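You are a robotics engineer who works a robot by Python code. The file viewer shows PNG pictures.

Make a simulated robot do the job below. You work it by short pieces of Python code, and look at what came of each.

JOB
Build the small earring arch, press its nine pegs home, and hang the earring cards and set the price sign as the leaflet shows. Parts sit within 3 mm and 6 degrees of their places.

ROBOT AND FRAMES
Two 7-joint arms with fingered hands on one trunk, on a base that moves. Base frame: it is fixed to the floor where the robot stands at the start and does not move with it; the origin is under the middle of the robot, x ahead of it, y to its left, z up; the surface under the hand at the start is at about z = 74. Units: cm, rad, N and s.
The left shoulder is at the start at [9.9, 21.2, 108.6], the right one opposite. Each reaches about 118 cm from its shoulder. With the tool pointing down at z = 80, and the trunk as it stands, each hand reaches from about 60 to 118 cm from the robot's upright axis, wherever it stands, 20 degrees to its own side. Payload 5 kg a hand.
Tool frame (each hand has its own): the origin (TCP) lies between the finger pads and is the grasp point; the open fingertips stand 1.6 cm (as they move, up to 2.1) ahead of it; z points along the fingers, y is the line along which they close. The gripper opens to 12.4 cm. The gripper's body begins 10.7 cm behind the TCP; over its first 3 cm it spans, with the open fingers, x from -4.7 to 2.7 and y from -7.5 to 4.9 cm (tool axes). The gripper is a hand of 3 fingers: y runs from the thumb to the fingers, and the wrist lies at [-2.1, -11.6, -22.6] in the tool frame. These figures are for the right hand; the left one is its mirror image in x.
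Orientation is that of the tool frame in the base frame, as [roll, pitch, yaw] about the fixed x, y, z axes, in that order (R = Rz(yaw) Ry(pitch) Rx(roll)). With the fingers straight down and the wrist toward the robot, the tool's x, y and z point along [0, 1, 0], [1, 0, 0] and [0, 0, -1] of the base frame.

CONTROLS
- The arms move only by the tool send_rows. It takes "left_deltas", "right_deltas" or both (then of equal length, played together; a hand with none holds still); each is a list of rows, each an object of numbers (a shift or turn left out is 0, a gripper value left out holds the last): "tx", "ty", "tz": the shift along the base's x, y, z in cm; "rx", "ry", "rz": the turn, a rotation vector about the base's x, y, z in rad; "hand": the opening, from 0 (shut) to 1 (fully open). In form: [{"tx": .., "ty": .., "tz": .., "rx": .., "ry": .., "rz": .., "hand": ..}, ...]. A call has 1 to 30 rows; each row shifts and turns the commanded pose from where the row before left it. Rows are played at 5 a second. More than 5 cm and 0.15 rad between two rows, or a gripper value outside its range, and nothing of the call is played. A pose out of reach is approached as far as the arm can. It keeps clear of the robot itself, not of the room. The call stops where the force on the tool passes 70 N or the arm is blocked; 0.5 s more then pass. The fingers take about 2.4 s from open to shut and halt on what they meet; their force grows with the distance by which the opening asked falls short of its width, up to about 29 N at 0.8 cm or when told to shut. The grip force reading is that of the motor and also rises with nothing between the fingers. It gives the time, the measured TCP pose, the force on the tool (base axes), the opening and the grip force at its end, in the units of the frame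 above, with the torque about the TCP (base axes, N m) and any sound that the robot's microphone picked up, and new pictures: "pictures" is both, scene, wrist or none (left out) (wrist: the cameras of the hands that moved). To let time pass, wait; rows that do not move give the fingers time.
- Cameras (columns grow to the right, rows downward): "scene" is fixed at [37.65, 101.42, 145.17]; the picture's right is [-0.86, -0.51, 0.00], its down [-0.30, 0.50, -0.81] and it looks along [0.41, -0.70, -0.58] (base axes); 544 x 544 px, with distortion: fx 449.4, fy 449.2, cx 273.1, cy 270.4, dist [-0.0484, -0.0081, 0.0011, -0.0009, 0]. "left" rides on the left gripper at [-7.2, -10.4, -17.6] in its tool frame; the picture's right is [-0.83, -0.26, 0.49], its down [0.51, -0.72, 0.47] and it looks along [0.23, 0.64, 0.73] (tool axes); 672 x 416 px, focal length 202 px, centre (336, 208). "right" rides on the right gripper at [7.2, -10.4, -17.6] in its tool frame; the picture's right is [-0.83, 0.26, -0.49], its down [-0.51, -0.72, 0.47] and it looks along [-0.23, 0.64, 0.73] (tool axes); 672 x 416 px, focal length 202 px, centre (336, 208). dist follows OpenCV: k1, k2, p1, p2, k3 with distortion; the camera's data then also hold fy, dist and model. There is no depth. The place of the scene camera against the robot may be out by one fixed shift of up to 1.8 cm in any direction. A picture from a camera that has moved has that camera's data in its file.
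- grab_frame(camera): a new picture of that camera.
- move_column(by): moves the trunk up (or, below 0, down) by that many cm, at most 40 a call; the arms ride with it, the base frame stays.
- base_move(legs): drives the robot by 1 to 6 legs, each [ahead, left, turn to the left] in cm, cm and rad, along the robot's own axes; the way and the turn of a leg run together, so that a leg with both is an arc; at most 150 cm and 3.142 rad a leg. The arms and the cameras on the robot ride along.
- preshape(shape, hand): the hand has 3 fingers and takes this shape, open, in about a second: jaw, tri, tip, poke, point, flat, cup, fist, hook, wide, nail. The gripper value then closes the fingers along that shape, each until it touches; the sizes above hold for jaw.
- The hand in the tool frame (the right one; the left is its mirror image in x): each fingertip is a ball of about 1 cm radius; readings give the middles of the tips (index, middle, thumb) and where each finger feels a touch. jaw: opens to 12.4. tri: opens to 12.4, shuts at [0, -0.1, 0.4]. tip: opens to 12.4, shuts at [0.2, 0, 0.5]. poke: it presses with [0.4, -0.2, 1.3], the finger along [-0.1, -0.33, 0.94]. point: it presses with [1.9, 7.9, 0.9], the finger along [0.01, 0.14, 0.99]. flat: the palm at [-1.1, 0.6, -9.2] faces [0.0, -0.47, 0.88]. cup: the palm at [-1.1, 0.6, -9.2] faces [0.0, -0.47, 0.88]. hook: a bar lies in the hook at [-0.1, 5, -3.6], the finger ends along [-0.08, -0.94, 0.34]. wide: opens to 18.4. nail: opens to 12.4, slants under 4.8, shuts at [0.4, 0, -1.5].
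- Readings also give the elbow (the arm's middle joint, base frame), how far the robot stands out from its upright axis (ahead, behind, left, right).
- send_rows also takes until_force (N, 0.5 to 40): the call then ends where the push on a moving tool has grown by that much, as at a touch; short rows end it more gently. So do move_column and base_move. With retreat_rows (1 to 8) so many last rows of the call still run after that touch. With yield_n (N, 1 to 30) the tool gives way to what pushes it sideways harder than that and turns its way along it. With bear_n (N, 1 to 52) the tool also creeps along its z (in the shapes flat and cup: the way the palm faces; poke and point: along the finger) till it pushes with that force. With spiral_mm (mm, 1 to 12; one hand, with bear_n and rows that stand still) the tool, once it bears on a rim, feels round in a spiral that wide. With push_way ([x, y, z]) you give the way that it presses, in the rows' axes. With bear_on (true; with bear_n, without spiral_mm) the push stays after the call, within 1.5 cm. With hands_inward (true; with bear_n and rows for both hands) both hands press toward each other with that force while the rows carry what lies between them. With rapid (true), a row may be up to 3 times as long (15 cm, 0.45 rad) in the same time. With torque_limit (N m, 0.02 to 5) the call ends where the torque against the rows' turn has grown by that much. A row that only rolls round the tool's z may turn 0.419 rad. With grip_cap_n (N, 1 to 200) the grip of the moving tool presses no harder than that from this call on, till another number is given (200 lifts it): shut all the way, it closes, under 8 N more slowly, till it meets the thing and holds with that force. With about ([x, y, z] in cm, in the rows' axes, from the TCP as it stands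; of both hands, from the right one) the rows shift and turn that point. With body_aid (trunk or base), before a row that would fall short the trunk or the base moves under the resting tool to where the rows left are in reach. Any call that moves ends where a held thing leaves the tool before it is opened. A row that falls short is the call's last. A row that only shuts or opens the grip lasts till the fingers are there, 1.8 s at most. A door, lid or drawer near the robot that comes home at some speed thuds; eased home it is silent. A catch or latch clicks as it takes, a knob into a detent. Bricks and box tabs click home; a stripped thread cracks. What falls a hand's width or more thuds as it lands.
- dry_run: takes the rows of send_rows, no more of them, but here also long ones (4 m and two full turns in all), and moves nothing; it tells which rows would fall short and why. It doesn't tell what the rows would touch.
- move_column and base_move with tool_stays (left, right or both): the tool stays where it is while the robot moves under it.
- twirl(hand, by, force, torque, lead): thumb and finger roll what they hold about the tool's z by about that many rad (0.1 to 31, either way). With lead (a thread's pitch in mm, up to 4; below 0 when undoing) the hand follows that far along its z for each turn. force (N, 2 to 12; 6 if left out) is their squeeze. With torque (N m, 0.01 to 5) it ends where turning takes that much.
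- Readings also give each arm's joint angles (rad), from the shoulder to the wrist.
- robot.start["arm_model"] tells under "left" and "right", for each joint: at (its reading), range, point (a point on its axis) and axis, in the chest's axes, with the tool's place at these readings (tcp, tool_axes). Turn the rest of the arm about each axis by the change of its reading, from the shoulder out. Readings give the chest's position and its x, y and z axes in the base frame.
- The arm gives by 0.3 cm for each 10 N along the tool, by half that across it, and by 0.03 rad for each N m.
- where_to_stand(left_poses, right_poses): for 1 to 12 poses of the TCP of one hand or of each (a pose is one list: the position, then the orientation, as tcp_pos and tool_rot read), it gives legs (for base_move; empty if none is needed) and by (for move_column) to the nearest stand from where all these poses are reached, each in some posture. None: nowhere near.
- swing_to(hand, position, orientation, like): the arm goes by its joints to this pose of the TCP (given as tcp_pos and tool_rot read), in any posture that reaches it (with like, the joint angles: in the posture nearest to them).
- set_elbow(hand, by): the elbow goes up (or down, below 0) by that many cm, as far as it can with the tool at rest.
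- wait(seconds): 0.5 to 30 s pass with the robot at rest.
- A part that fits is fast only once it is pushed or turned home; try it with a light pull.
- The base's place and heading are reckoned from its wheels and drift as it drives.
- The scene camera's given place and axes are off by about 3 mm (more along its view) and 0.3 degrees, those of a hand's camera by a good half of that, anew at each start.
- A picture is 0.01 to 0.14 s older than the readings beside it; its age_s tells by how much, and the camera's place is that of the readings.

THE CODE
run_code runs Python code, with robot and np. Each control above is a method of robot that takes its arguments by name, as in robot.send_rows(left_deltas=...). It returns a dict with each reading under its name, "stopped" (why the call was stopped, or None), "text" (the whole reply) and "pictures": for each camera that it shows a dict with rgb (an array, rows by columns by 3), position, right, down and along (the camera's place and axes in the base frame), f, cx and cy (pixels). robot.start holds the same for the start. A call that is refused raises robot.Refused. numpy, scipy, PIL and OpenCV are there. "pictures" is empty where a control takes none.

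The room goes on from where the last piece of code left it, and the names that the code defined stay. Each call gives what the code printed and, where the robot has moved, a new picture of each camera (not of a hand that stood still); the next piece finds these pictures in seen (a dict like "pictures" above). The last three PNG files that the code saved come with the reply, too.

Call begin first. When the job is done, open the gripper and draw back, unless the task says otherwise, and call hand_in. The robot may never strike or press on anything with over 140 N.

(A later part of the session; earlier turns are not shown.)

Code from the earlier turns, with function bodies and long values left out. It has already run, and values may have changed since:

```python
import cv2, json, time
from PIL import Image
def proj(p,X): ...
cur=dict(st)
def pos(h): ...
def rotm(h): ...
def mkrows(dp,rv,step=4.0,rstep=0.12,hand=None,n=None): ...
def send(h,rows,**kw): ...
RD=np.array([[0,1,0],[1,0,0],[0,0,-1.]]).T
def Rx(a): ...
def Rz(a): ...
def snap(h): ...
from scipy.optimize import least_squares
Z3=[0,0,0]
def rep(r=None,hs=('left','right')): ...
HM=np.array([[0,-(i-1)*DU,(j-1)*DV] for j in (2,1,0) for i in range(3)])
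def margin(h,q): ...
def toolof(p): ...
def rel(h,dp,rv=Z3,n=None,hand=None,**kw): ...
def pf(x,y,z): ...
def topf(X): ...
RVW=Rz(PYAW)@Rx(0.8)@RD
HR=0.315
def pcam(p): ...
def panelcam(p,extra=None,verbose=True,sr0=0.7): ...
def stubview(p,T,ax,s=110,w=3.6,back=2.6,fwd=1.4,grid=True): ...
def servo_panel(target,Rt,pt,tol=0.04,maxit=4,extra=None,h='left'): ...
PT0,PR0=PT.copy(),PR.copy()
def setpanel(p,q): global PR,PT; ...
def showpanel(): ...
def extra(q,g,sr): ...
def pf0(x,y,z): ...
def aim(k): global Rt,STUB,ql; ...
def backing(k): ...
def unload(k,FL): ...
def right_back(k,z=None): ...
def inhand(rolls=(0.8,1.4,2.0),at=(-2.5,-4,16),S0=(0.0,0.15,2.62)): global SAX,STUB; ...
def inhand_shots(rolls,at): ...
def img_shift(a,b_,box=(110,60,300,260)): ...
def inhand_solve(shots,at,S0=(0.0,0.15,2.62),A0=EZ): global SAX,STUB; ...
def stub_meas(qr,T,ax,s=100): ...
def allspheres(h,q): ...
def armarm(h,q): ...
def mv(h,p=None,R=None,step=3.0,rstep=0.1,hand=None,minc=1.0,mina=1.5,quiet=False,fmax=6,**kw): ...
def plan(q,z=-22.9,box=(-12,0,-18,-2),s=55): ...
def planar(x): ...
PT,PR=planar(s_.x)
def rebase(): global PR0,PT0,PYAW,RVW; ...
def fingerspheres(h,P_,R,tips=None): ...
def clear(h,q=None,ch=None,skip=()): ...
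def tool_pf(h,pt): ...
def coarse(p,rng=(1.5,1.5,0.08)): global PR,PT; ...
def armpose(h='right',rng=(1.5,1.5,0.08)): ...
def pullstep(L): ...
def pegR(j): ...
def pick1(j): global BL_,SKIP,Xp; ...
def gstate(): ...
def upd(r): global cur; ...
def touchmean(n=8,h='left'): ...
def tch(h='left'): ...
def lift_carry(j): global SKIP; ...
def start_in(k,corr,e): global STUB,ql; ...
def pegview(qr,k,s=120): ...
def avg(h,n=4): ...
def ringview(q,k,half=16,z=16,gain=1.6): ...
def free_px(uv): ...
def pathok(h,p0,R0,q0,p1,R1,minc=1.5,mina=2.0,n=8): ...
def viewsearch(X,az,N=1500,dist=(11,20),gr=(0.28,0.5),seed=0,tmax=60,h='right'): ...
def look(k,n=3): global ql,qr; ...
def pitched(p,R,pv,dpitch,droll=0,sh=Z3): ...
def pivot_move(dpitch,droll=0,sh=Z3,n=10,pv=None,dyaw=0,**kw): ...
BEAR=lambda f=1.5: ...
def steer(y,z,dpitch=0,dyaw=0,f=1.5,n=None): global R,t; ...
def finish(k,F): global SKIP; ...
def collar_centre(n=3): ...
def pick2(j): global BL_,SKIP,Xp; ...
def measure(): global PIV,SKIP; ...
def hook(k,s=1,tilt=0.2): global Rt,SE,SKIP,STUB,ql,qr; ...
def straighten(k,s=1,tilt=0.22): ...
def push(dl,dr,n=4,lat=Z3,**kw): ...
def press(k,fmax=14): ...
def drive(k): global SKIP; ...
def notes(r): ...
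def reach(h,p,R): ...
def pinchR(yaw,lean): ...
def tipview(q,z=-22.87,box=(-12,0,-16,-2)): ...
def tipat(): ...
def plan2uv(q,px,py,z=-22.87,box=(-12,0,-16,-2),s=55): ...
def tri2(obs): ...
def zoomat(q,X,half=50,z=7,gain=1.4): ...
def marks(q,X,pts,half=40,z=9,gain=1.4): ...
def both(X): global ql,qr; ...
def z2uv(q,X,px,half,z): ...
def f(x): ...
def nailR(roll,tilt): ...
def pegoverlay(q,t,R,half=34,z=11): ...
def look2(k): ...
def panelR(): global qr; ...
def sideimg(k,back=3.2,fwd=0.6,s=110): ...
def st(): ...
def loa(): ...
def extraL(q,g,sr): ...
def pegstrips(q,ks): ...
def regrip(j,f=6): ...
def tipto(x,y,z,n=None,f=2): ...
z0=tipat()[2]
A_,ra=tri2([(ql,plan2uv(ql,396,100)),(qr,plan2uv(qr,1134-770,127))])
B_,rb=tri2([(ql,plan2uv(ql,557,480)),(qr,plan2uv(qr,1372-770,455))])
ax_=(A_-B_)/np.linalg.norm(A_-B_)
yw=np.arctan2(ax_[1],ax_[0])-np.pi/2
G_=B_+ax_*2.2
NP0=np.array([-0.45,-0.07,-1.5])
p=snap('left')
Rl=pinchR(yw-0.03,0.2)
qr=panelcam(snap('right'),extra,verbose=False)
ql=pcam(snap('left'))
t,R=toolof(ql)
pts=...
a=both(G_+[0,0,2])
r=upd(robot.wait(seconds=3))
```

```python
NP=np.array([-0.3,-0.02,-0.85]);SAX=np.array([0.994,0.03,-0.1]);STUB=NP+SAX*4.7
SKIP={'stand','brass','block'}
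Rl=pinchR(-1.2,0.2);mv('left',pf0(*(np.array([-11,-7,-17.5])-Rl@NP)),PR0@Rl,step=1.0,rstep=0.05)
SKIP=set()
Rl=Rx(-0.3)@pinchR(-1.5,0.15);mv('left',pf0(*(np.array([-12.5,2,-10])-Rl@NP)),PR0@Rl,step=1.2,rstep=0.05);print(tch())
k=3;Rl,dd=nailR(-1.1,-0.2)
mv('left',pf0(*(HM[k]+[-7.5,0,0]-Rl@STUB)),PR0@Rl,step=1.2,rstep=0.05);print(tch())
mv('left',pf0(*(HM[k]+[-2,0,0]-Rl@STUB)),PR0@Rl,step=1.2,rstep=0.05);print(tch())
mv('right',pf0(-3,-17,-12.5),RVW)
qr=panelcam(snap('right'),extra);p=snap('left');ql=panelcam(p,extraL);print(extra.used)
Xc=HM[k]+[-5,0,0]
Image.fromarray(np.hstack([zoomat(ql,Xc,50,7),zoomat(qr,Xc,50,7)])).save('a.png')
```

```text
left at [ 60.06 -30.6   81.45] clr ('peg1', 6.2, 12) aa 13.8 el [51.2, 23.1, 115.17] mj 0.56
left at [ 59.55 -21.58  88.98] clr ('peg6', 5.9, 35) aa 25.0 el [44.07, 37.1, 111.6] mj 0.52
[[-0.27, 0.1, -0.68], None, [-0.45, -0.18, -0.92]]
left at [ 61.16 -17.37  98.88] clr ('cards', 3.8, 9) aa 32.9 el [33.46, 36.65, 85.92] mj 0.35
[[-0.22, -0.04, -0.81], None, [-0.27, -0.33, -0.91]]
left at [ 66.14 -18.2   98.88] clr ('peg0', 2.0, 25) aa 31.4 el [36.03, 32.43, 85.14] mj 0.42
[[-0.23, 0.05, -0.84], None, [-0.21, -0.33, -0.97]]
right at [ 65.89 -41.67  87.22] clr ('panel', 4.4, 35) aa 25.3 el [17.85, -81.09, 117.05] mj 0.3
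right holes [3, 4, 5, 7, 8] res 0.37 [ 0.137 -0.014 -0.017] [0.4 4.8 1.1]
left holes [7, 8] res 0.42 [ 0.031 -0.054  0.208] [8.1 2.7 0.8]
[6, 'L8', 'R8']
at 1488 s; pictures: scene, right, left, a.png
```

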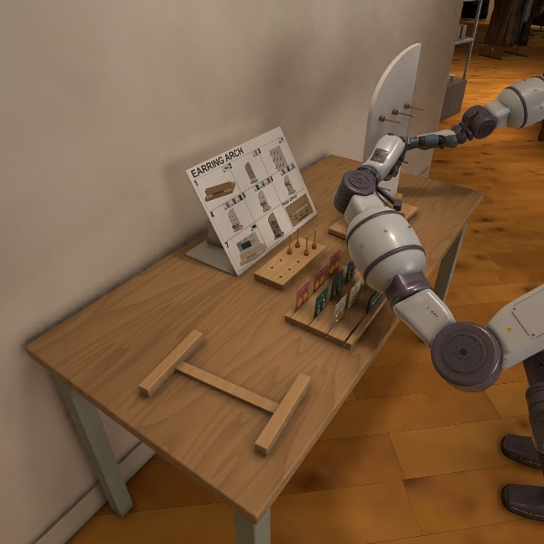

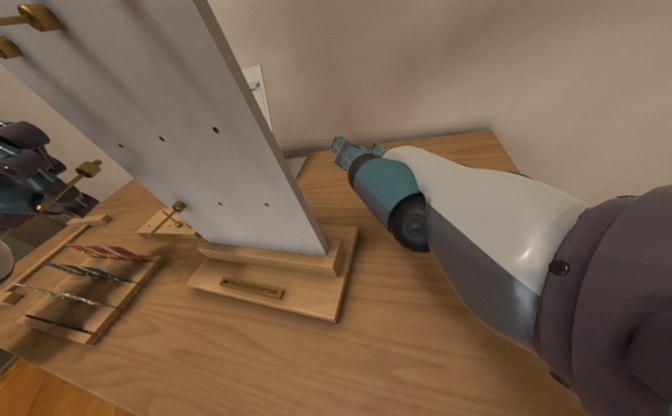

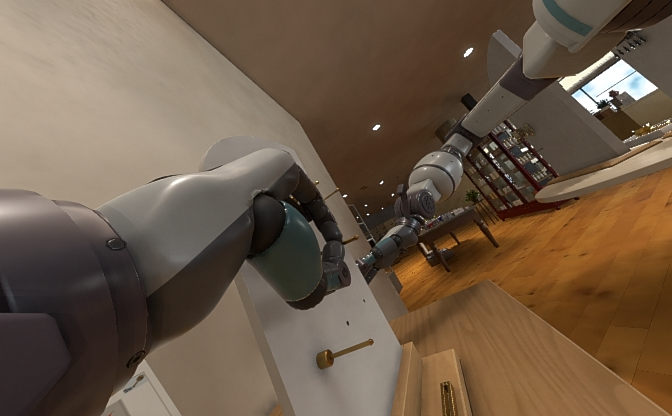

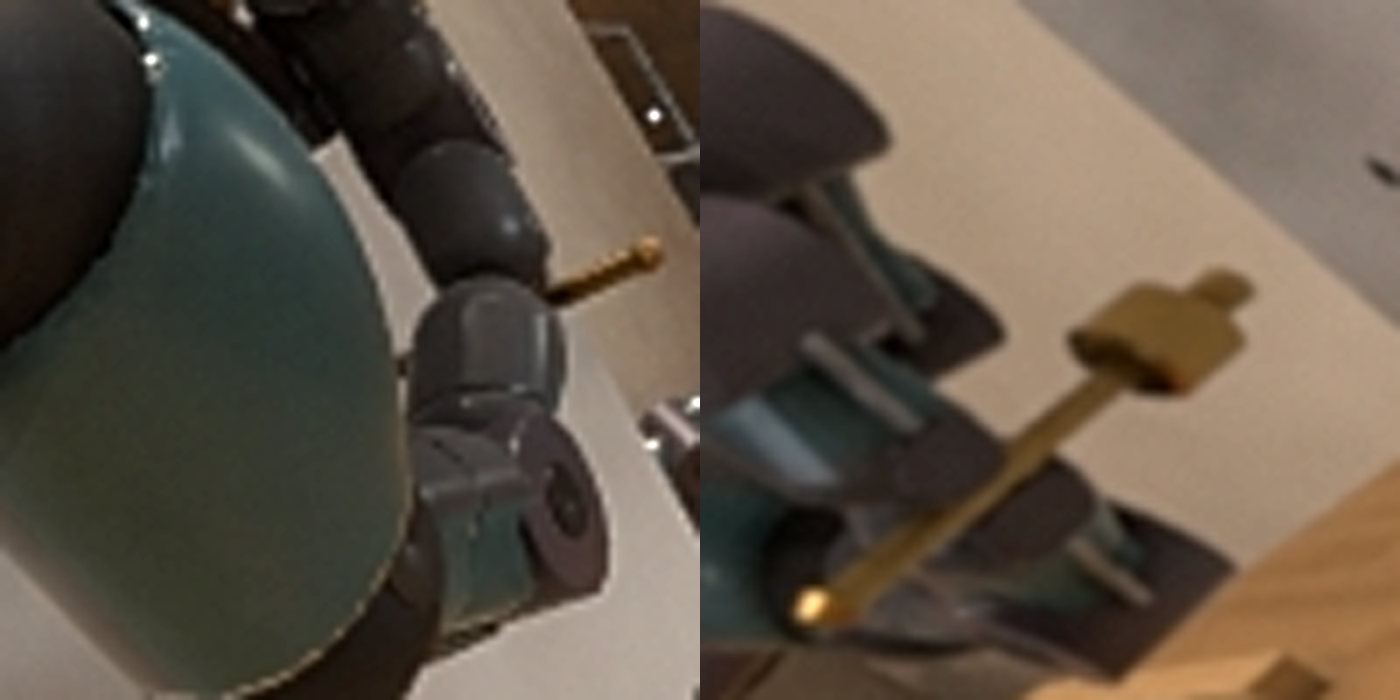

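```python
t,R=toolof(ql)
o_r=[z2uv(qr,Xc,p_,50,7) for p_ in ((104,614),(537,283))];o_l=[z2uv(ql,Xc,p_,50,7) for p_ in ((657,252),(555,297))]
s_=least_squares(f,[-2.8,-0.1,-0.8,0,0]);print(s_.x,s_.fun.round(1))
SAX=np.array([1,*s_.x[3:]]);SAX/=np.linalg.norm(SAX);STUB=s_.x[:3]+SAX*7.05;TAIL=s_.x[:3].copy();print(STUB,SAX,'panel',t+R@STUB-HM[k],R@SAX)
r=upd(robot.set_elbow(hand='left',by=8));print(cur['left_elbow'],clear('left'),margin('left',np.array(cur['left_joint angles'])).round(2),tch())
SKIP={'panel'}
Rl,dd=nailR(-1.1,-0.22);X=HM[k]-dd*0.25;panelR()
mv('left',pf(*(X+[-1.5,0,0]-Rl@STUB)),PR@Rl,step=1.0,rstep=0.05,minc=0.5)
ql=servo_panel(X+[-0.7,0,0],Rl,STUB,extra=extraL,tol=0.08,maxit=3);SE=STUB.copy()
Image.fromarray(look2(k)).save('a.png');print(tch(),cur['t'],dd)
```

```text
[-2.81  -0.063 -0.32  -0.039 -0.175] [ 0.1 -0.2 -0.2 -0.8 -0.3 -1.4  0.8  1.6 -2.2  0.5]
[ 4.13  -0.336 -1.532] [ 0.984 -0.039 -0.172] panel [-2.595  0.397 -0.352] [0.959 0.274 0.066]
[38.09, 37.87, 93.07] ('peg0', 2.1, 25) [1.33 1.01 1.42 0.79 0.03 1.24 1.44] [[-0.21, -0.03, -0.82], None, [-0.23, -0.31, -0.99]]
panel lean/yaw [ 1.7 -0.7 -0.3] shift [ 0.19  -0.105  0.113]
left at [ 67.23 -18.36  99.36] clr ('peg0', 1.5, 25) aa 25.0 el [39.74, 35.58, 92.96] mj 0.09
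servo err [ 0.094 -0.073  0.018] [5.5 0.3 4.9] 2 sd [0.085 0.093 0.034]
SE [-0.794  0.296  0.095]
[[-0.22, -0.05, -0.75], None, [-0.22, -0.27, -0.96]] 1493.4 [ 0.    -0.891 -0.454]
at 1493 s; pictures: scene, left, a.png
```

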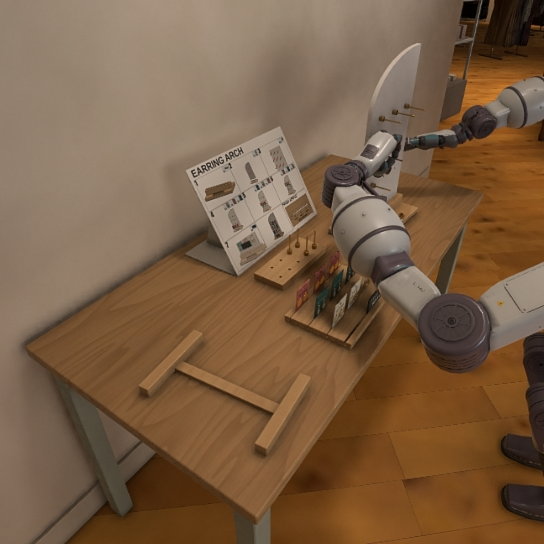

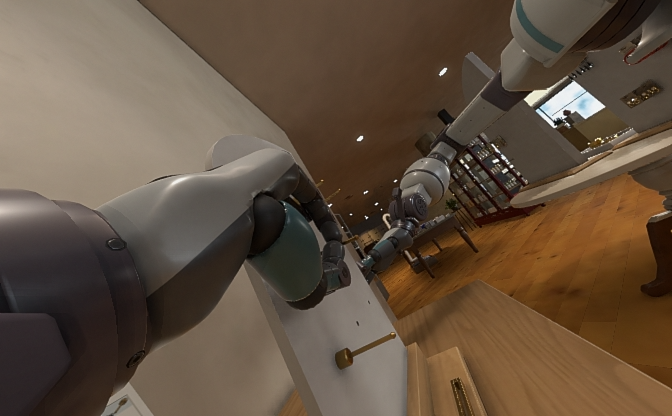

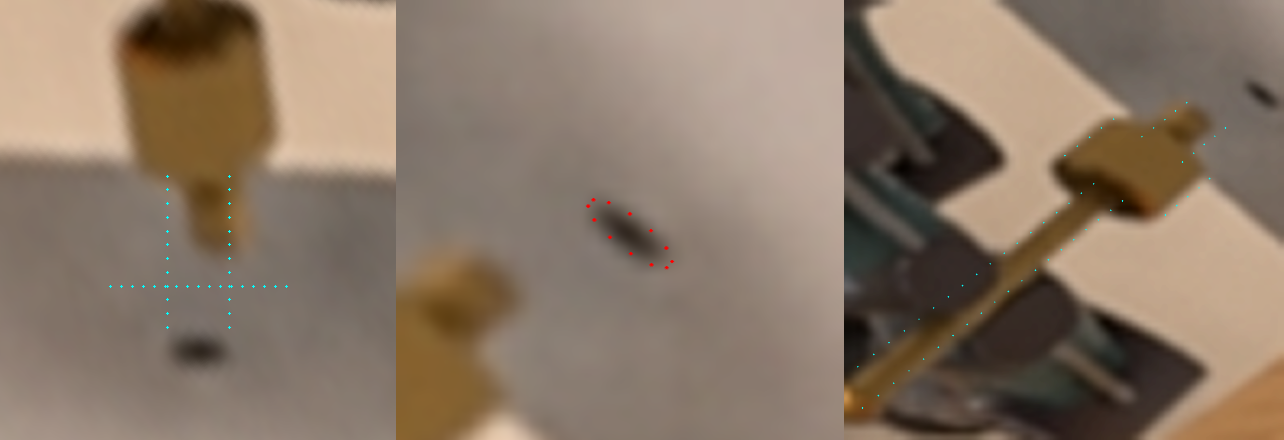

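```python
def nudge(dy,dz,f=1.3,dtilt=0,n=4,dx=0,pv=None):
    r=pivot_move(dtilt*dd[2],0,np.array([dx,dy,dz]),n=n,pv=SE if pv is None else pv,dyaw=dtilt*dd[1],**BEAR(f));panelR();st()
    qq=dict(qr);qq['rgb']=np.clip(avg('right',3)['rgb']*1.7,0,255).astype(np.uint8)
    return stubview(qq,HM[k].astype(float),np.array([1.,0,0]),s=150,w=2.6,back=2.8,fwd=0.6)[0]
r=send('left',mkrows(PR@np.array([0.65,0.0,-0.1]),Z3,n=6))
a=nudge(0,0,1.0,n=5);b=nudge(0,0,1.2,n=5);Image.fromarray(np.hstack([a,b])).save('a.png');print(qr['position'])
```

```text
panel lean/yaw [ 1.4 -0.3  0.2] shift [ 0.197 -0.115  0.121]
[-0.442  0.234  0.3  ] [[-0.22, 0.03, -0.79], None, [-0.22, -0.38, -1.06]] [ 0.105  0.552 -0.269] 5.0
panel lean/yaw [ 1.6 10.3  0.6] shift [ 0.483 -0.088  0.115]
[ 0.465 -0.43   0.806] [[-0.19, 0.01, -0.82], None, [-0.19, -0.29, -1.01]] [-0.033  0.447 -0.105] 5.7
[-14.003 -24.443   4.593]
at 1500 s; pictures: scene, left, a.png
```

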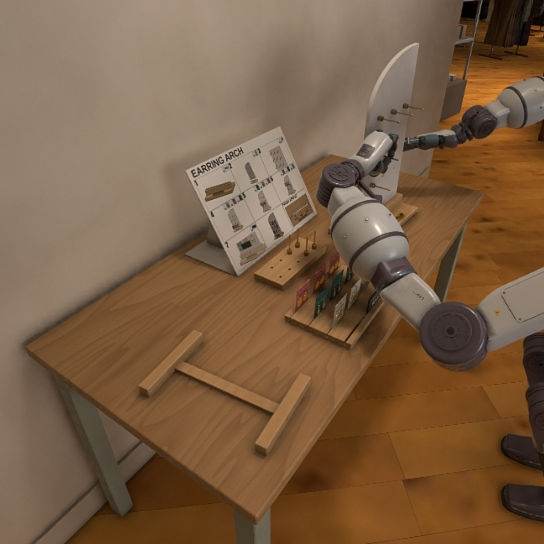

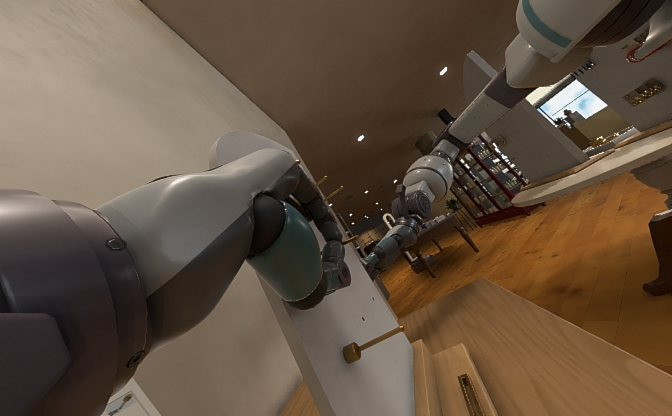

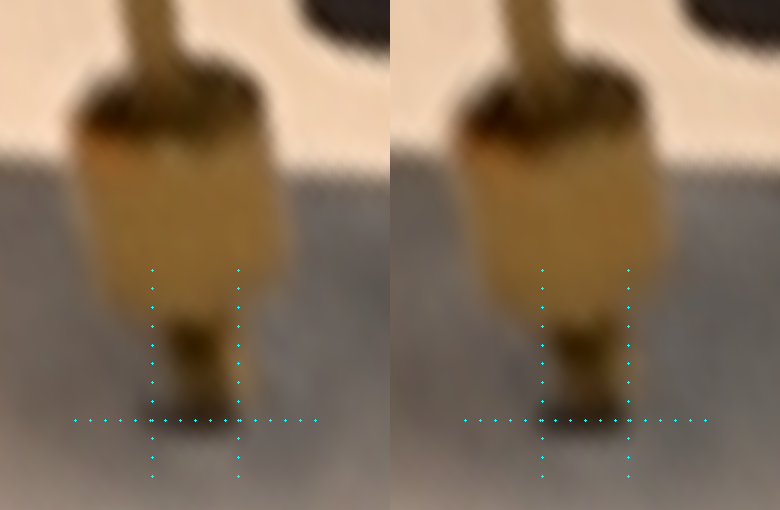

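```python
a=nudge(-0.27,0.04,1.2,n=6);b=nudge(-0.2,-0.08,1.4,n=5);Image.fromarray(np.hstack([a,b])).save('a.png')
```

```text
panel lean/yaw [ 3.7 19.2 -2.1] shift [ 0.675 -0.178  0.166]
[-0.944 -0.454  0.184] [[-0.35, 0.03, -0.79], None, [-0.27, -0.11, -0.87]] [ 0.094  0.316 -0.191] 4.3
panel lean/yaw [ 1.  24.2 -0.4] shift [ 0.787 -0.098  0.128]
[-1.598  0.457  0.261] [[-0.26, 0.06, -0.83], None, [-0.27, -0.23, -0.91]] [-0.024  0.064 -0.183] 4.6
at 1504 s; pictures: scene, left, a.png
```

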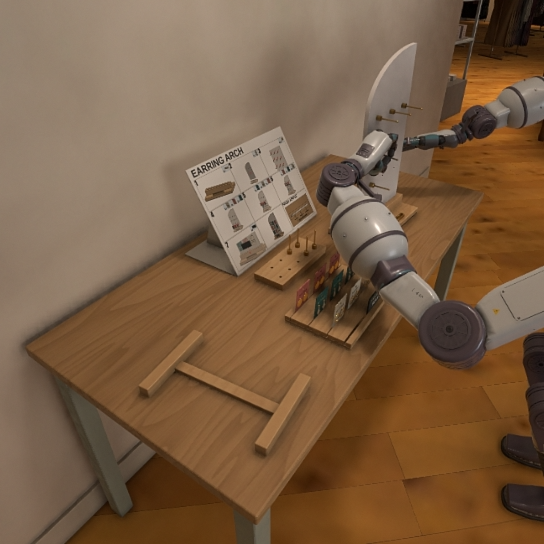

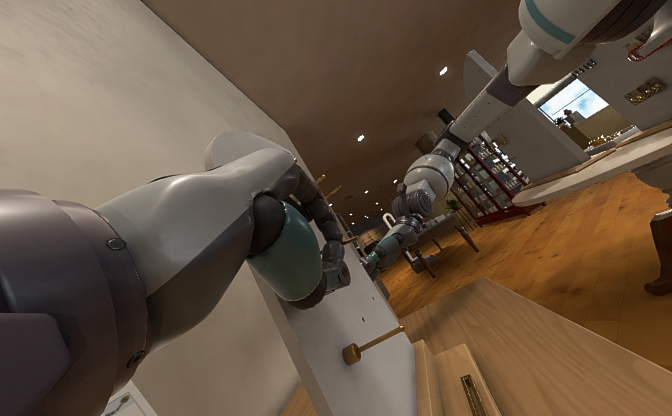

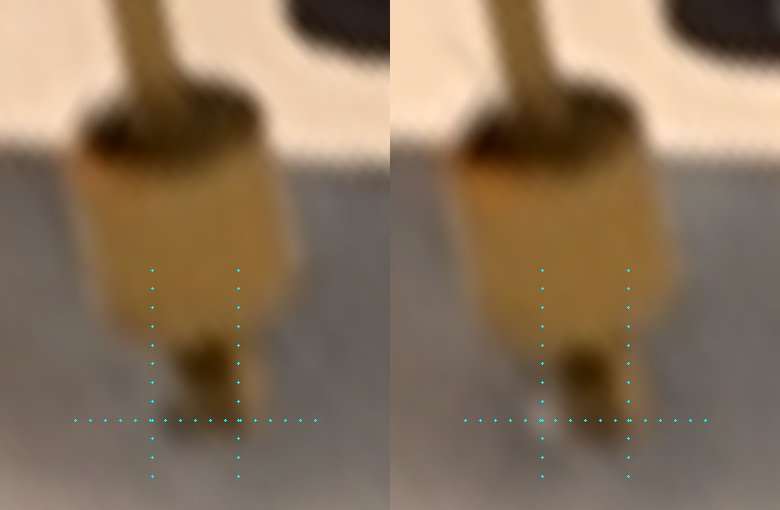

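```python
a=nudge(0.0,-0.18,1.2,n=5);b=nudge(-0.03,-0.12,1.4,n=5);Image.fromarray(np.hstack([a,b])).save('a.png')
```

```text
panel lean/yaw [ 1.3 23.7 -0. ] shift [ 0.787 -0.088  0.126]
[-1.937 -0.51  -0.345] [[-0.29, -0.03, -0.76], None, [-0.42, -0.11, -0.83]] [ 0.095 -0.224 -0.347] 11.8
panel lean/yaw [ 0.8 24.4 -1.6] shift [ 0.767 -0.126  0.134]
[-0.765  0.893  0.581] [[-0.34, -0.03, -0.71], None, [-0.4, -0.15, -0.77]] [ 0.039 -0.074 -0.446] 12.4
at 1509 s; pictures: scene, a.png
```

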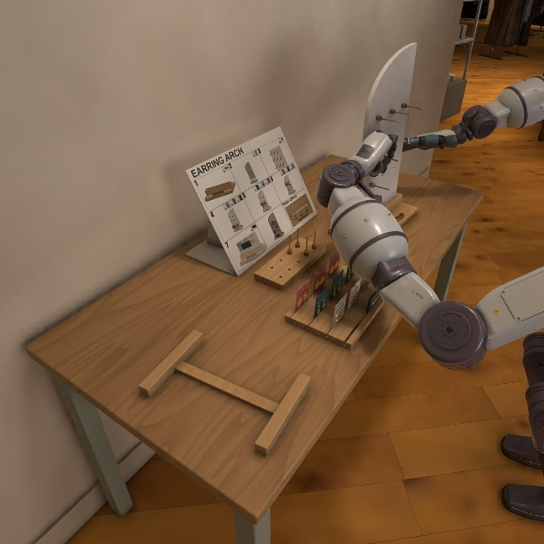

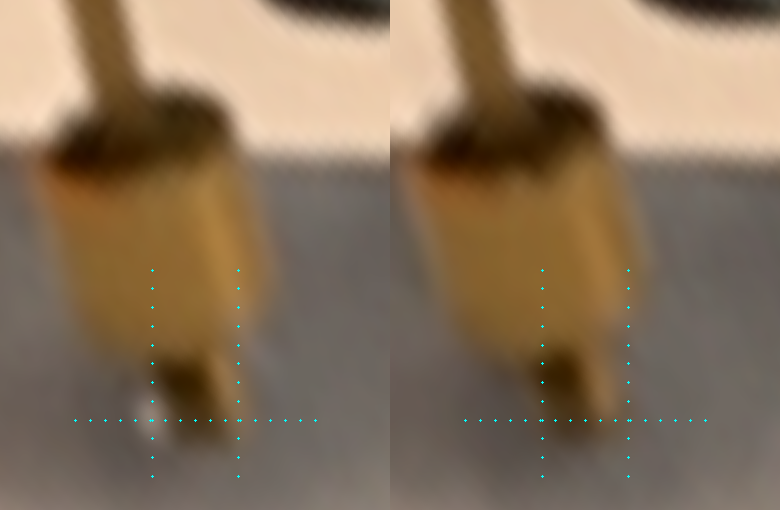

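```python
def swing(dpitch,dyaw,f,dy=0,dz=0,n=8):
    r=pivot_move(dpitch,0,np.array([0,dy,dz]),n=n,pv=SE,dyaw=dyaw,**BEAR(f));panelR();st()
    qq=dict(qr);qq['rgb']=np.clip(avg('right',3)['rgb']*1.7,0,255).astype(np.uint8)
    return stubview(qq,HM[k].astype(float),np.array([1.,0,0]),s=150,w=2.6,back=2.8,fwd=0.6)[0]
a=swing(-0.07,-0.03,1.8,dz=0.08);b=swing(-0.05,-0.04,2.3,dz=0.12);Image.fromarray(np.hstack([a,b])).save('a.png');print(topf(pos('left')+rotm('left')@NP)-HM[k])
```

```text
panel lean/yaw [ 1.1 24.6 -0.1] shift [ 0.798 -0.085  0.122]
[-2.402 -0.688 -0.859] [[-0.35, -0.01, -0.67], None, [-0.34, -0.23, -0.78]] [-0.029 -0.018 -0.459] 11.6
panel lean/yaw [ 0.8 24.2 -1.1] shift [ 0.764 -0.129  0.129]
[-1.001 -0.569 -0.924] [[-0.3, -0.02, -0.73], None, [-0.3, -0.13, -0.74]] [ 0.074  0.052 -0.385] 12.1
[-4.383 -0.503 -0.256]
at 1515 s; pictures: scene, left, a.png
```

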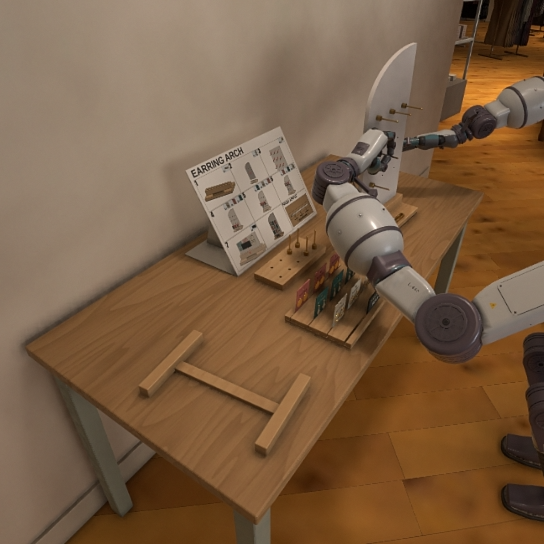

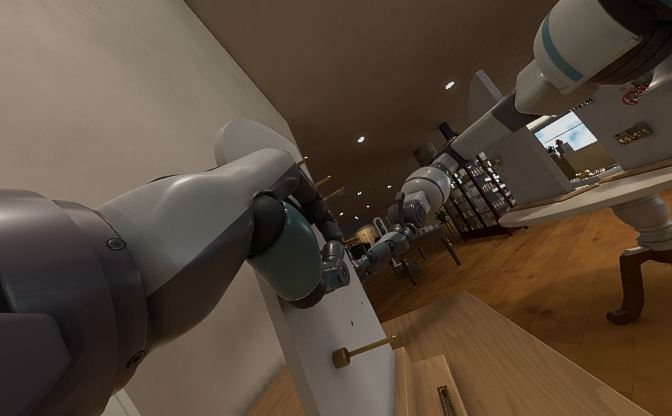

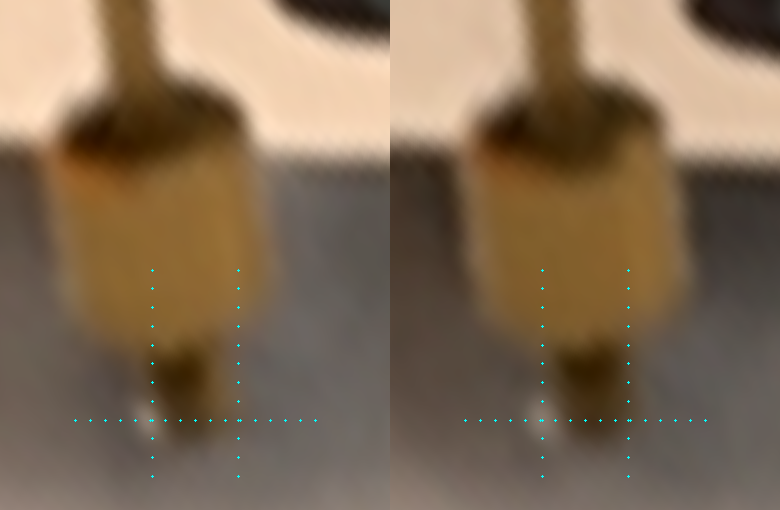

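```python
def stubmodel(q,k,off,U,half=14,z=22,gain=1.8):
    X0=HM[k]+[-0.7,0,0];im=zoomat(q,X0,half,z,gain).copy();o=proj(q,X0)[0].astype(int)-half
    U=np.array(U,float)/np.linalg.norm(U);e1=np.cross(U,[0,0,1.]);e1/=np.linalg.norm(e1);e2=np.cross(U,e1);T=HM[k]+off
    def dot(P_,col):
        uv=(proj(q,P_)[0]-o+0.5)*z;cv2.circle(im,(int(uv[0]),int(uv[1])),2,col,-1)
    for a in np.linspace(0,6.283,16,endpoint=False):
        dot(HM[k]+HR*np.array([0,np.cos(a),np.sin(a)]),(255,0,0))
        for s,rad in ((1,0.675),(2.17,0.675)): dot(T-U*s+rad*(e1*np.cos(a)+e2*np.sin(a)),(0,255,255))
    return im
q1=panelcam(avg('right',3),extra,verbose=False)
SKIP=set();mv('right',pf0(-13,-13,-14),PR0@Rz(-0.15)@Rx(0.9)@RD)
snap('right');q2=panelcam(avg('right',3),extra);print(q2['position'],extra.used)
U=(1,0.12,0.08)
Image.fromarray(np.hstack([stubmodel(q1,k,[0,0,0.1],U,half=20,z=17),stubmodel(q2,k,[0,0,0.1],U,half=20,z=17)])).save('a.png');st()
```

```text
right at [ 56.55 -36.2   85.72] clr ('panel', 2.9, 22) aa 21.6 el [13.49, -81.57, 115.49] mj 0.01
right holes [3, 4, 5, 7, 8] res 0.55 [ 0.009 -0.229 -0.156] [ 2.4 -1.7  1.3]
[-25.791 -20.46    1.646] [0, 6, 'L18', 'R7']
[-0.649 -0.21  -1.116] [[-0.27, -0.02, -0.74], None, [-0.32, -0.23, -0.81]] [ 0.074  0.052 -0.385] 12.0
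at 1516 s; pictures: scene, right, a.png
```

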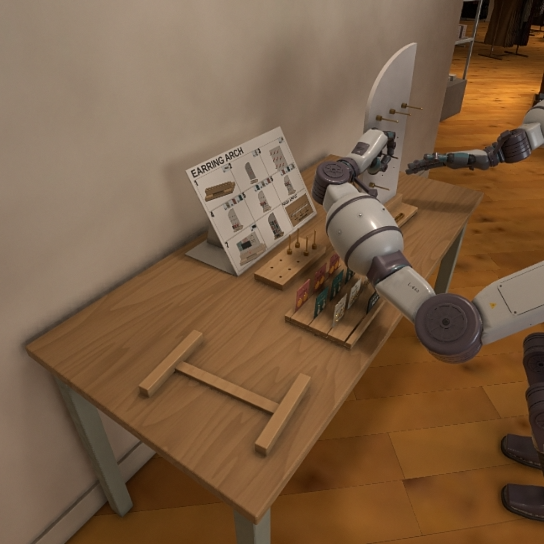

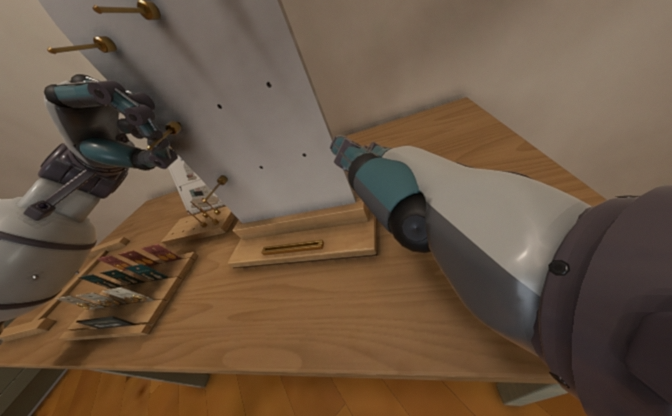

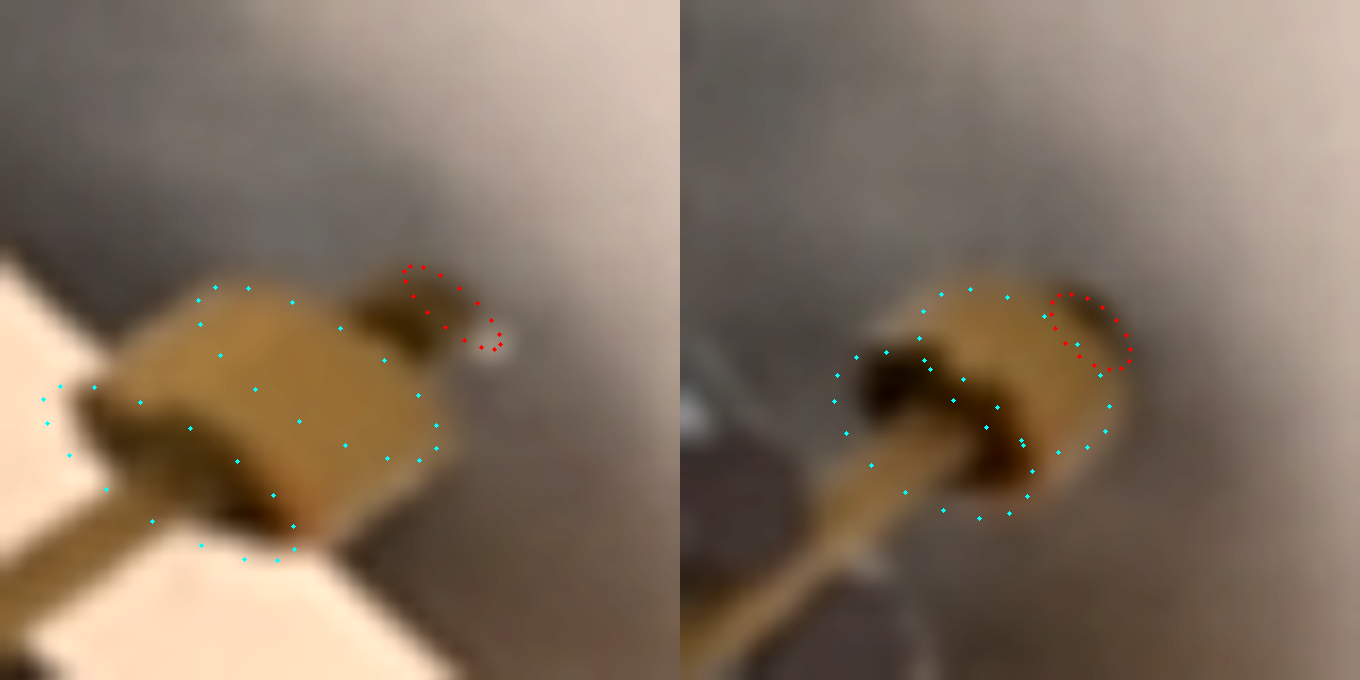

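```python
mv('right',pf0(-6,-16,-12.5),RVW,quiet=True)
def soft(dx,dy,dz,dpitch=0,dyaw=0,n=6):
    r=pivot_move(dpitch,0,np.array([dx,dy,dz]),n=n,pv=SE,dyaw=dyaw);panelR();st()
    qq=dict(qr);qq['rgb']=np.clip(avg('right',3)['rgb']*1.7,0,255).astype(np.uint8)
    return stubview(qq,HM[k].astype(float),np.array([1.,0,0]),s=150,w=2.6,back=2.8,fwd=0.6)[0]
a=soft(-0.25,0,0,n=3);b=soft(-0.04,0.17,0.15,dpitch=0.12,dyaw=-0.07,n=10)
Image.fromarray(np.hstack([a,b])).save('a.png');print(qr['position'],topf(pos('left')+rotm('left')@NP)-HM[k])
```

```text
panel lean/yaw [ 0.2 25.7  0.1] shift [0.702 0.047 0.274]
[-0.548 -0.39   0.086] [[-0.29, -0.01, -0.67], None, [-0.24, -0.17, -0.84]] [-0.018 -0.303 -0.447] 11.9
panel lean/yaw [ 0.5 14.9  1.4] shift [0.437 0.044 0.265]
[-0.1   -0.722  0.699] [[-0.27, -0.01, -0.71], None, [-0.31, -0.21, -0.77]] [ 0.151 -0.148 -0.451] 12.5
[-17.216 -23.249   4.316] [-4.323 -0.37  -0.8  ]
at 1522 s; pictures: scene, right, left, a.png
```

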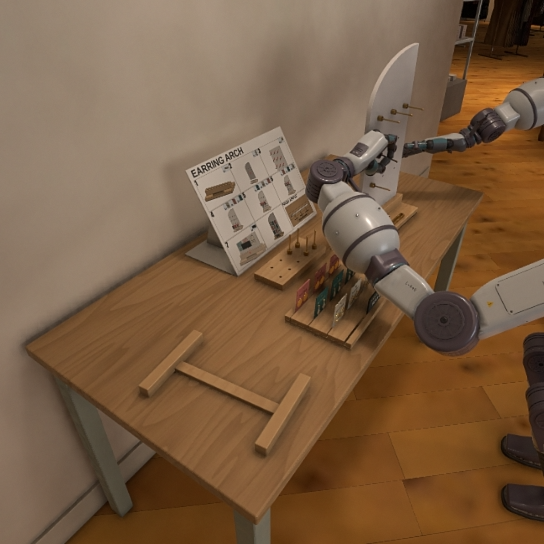

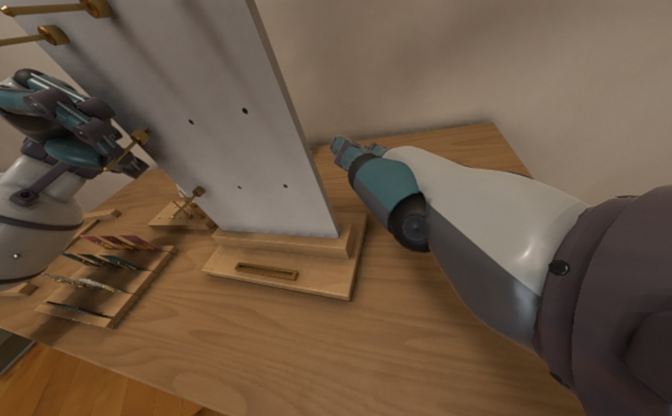

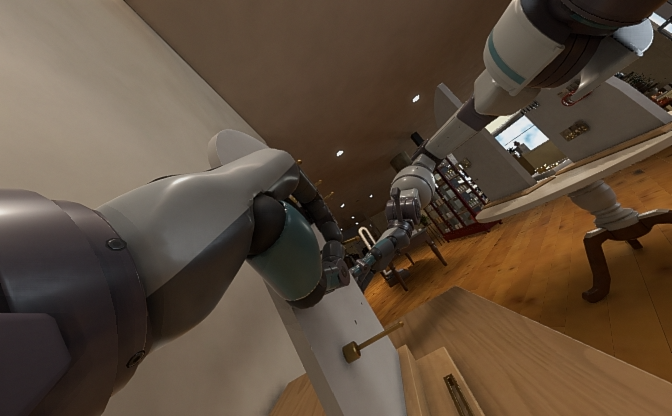

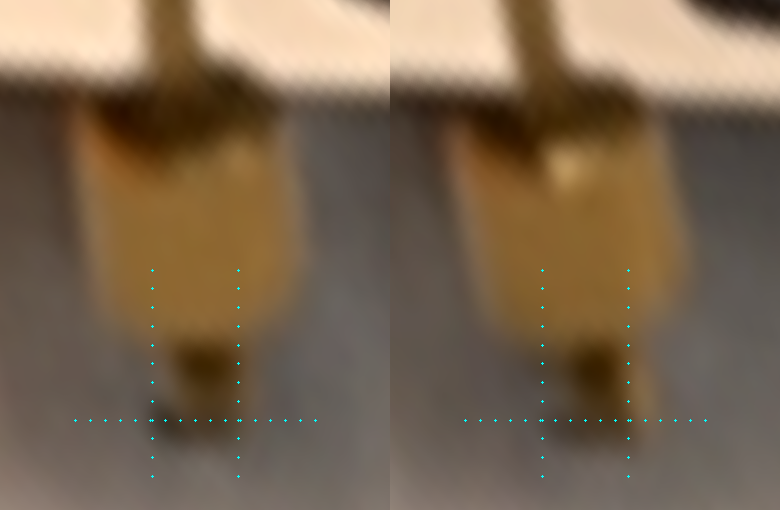

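```python
ims=[soft(0,0,-0.13,n=3) for i in range(3)]
Image.fromarray(np.hstack(ims)).save('a.png')
```

```text
panel lean/yaw [ 0.2 13.1  0.5] shift [0.408 0.044 0.261]
[-0.095  1.3   -0.602] [[-0.31, -0.03, -0.64], None, [-0.3, -0.23, -0.78]] [ 0.229 -0.058 -0.513] 11.8
panel lean/yaw [ 1.6 10.6 -0.8] shift [0.335 0.03  0.275]
[ 0.594  0.094 -0.094] [[-0.44, 0.0, -0.68], None, [-0.35, -0.2, -0.82]] [ 0.178 -0.081 -0.796] 11.7
panel lean/yaw [ 2.1  9.5 -0.7] shift [0.331 0.04  0.271]
[ 0.554 -0.316  0.306] [[-0.37, 0.05, -0.61], None, [-0.44, -0.24, -0.76]] [ 0.259 -0.081 -0.73 ] 11.6
at 1527 s; pictures: scene, left, a.png
```

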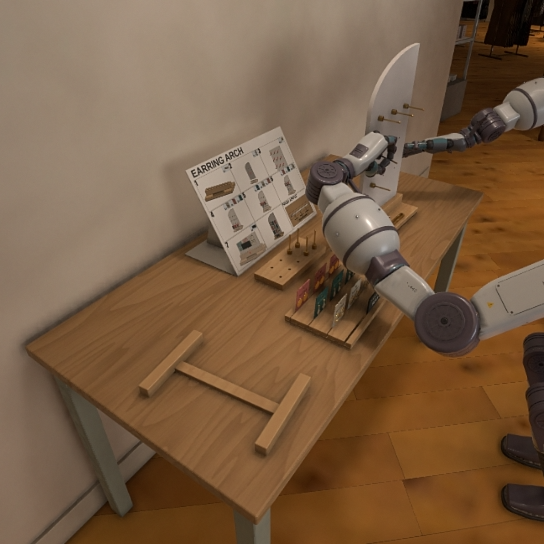

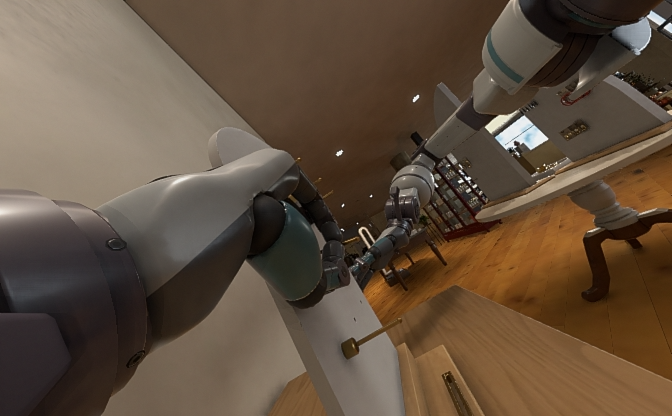

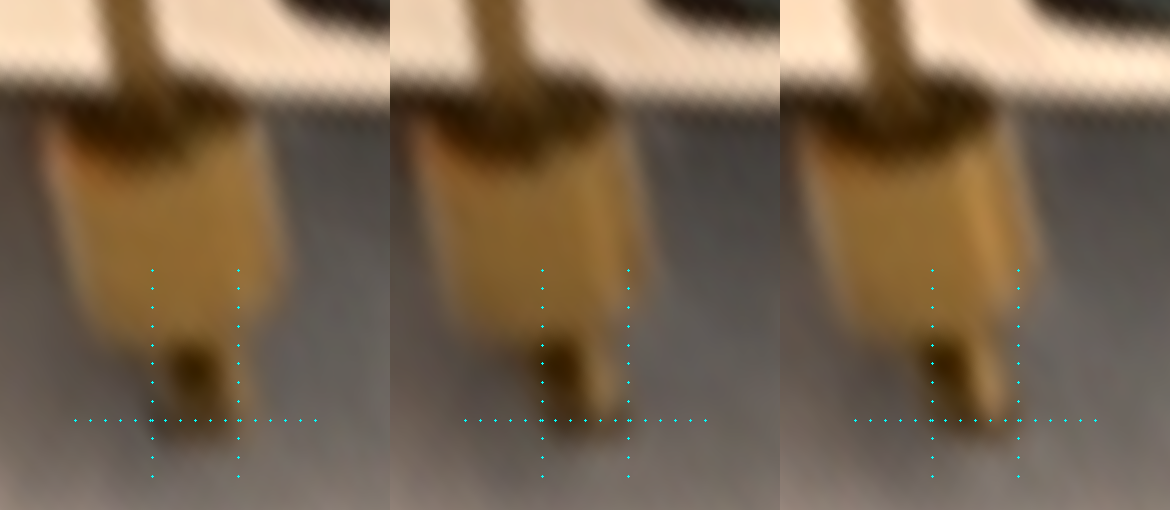

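```python
a=soft(0,-0.1,0,n=3);b=swing(0,0,1.5,n=5);c=swing(-0.06,0,2.0,n=6)
Image.fromarray(np.hstack([a,b,c])).save('a.png')
```

```text
panel lean/yaw [ 2.2  8.5 -1.2] shift [0.295 0.035 0.281]
[-0.323  1.368  0.494] [[-0.48, 0.14, -0.68], None, [-0.27, -0.17, -0.86]] [ 0.245 -0.042 -0.671] 11.9
panel lean/yaw [-1.1 21.5 -1.1] shift [0.591 0.035 0.266]
[0.956 0.963 0.222] [[-0.38, -0.04, -0.65], None, [-0.47, -0.22, -0.76]] [ 0.25  -0.221 -0.621] 11.7
panel lean/yaw [-0.4 27.2 -0.4] shift [0.734 0.042 0.273]
[-1.546 -0.448 -0.142] [[-0.39, 0.07, -0.67], None, [-0.42, -0.25, -0.81]] [ 0.246 -0.125 -0.608] 11.8
at 1533 s; pictures: scene, left, a.png
```

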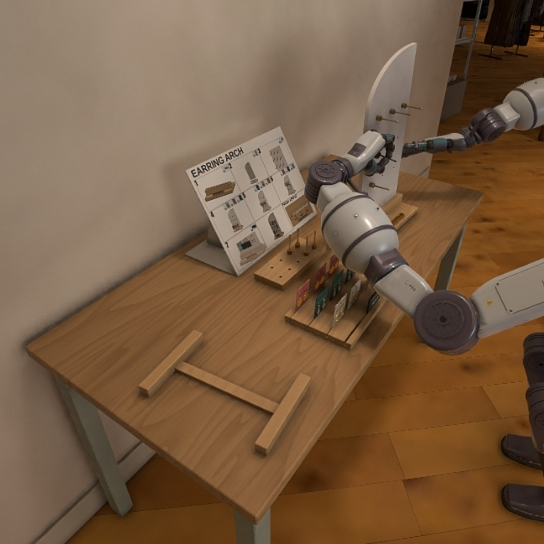

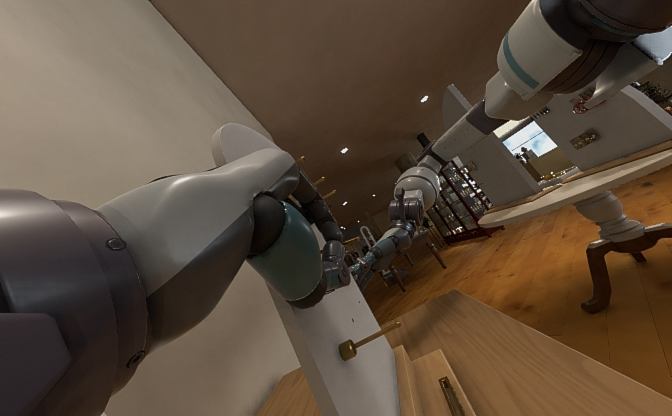

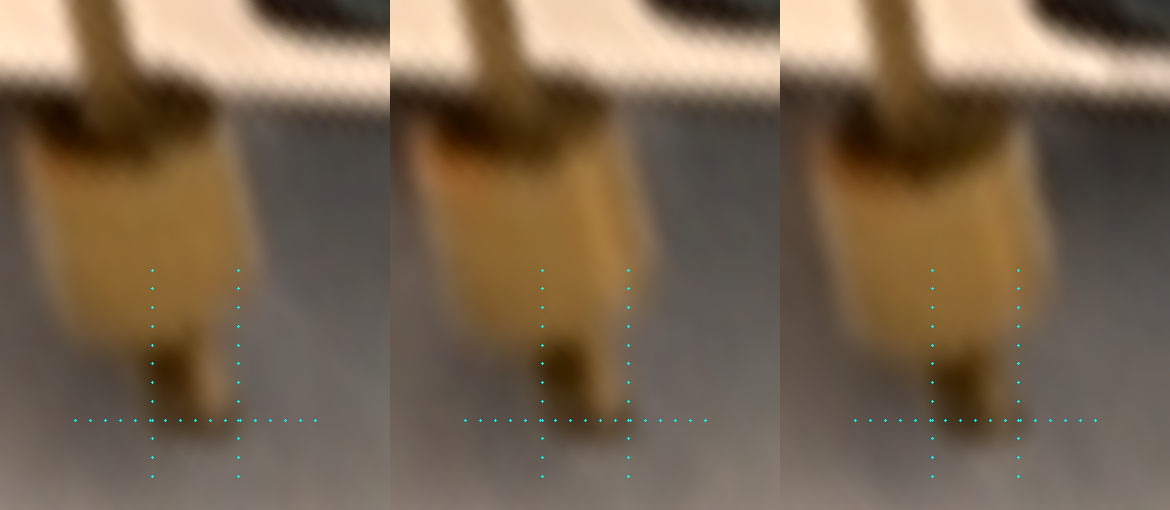

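```python
a=swing(-0.07,0,2.5,n=7);b=swing(-0.04,0,3.2,dz=0.12,n=7)
Image.fromarray(np.hstack([a,b])).save('a.png');print(topf(pos('left')+rotm('left')@NP)-HM[k]);loa()
```

```text
panel lean/yaw [ 0.1 26.9  2. ] shift [0.728 0.046 0.272]
[-2.859  0.063  0.523] [[-0.41, 0.01, -0.69], None, [-0.41, -0.2, -0.83]] [ 0.423 -0.073 -0.673] 12.0
panel lean/yaw [ 0.1 27.2  1.2] shift [0.741 0.049 0.274]
[-2.705 -0.122 -0.374] [[-0.45, 0.04, -0.65], None, [-0.28, -0.23, -0.81]] [ 0.316 -0.044 -0.486] 12.4
[-4.159 -0.269 -0.154]
F [-2.7 -0.4  0.6] loa 1.28 -0.67
at 1539 s; pictures: scene, left, a.png
```

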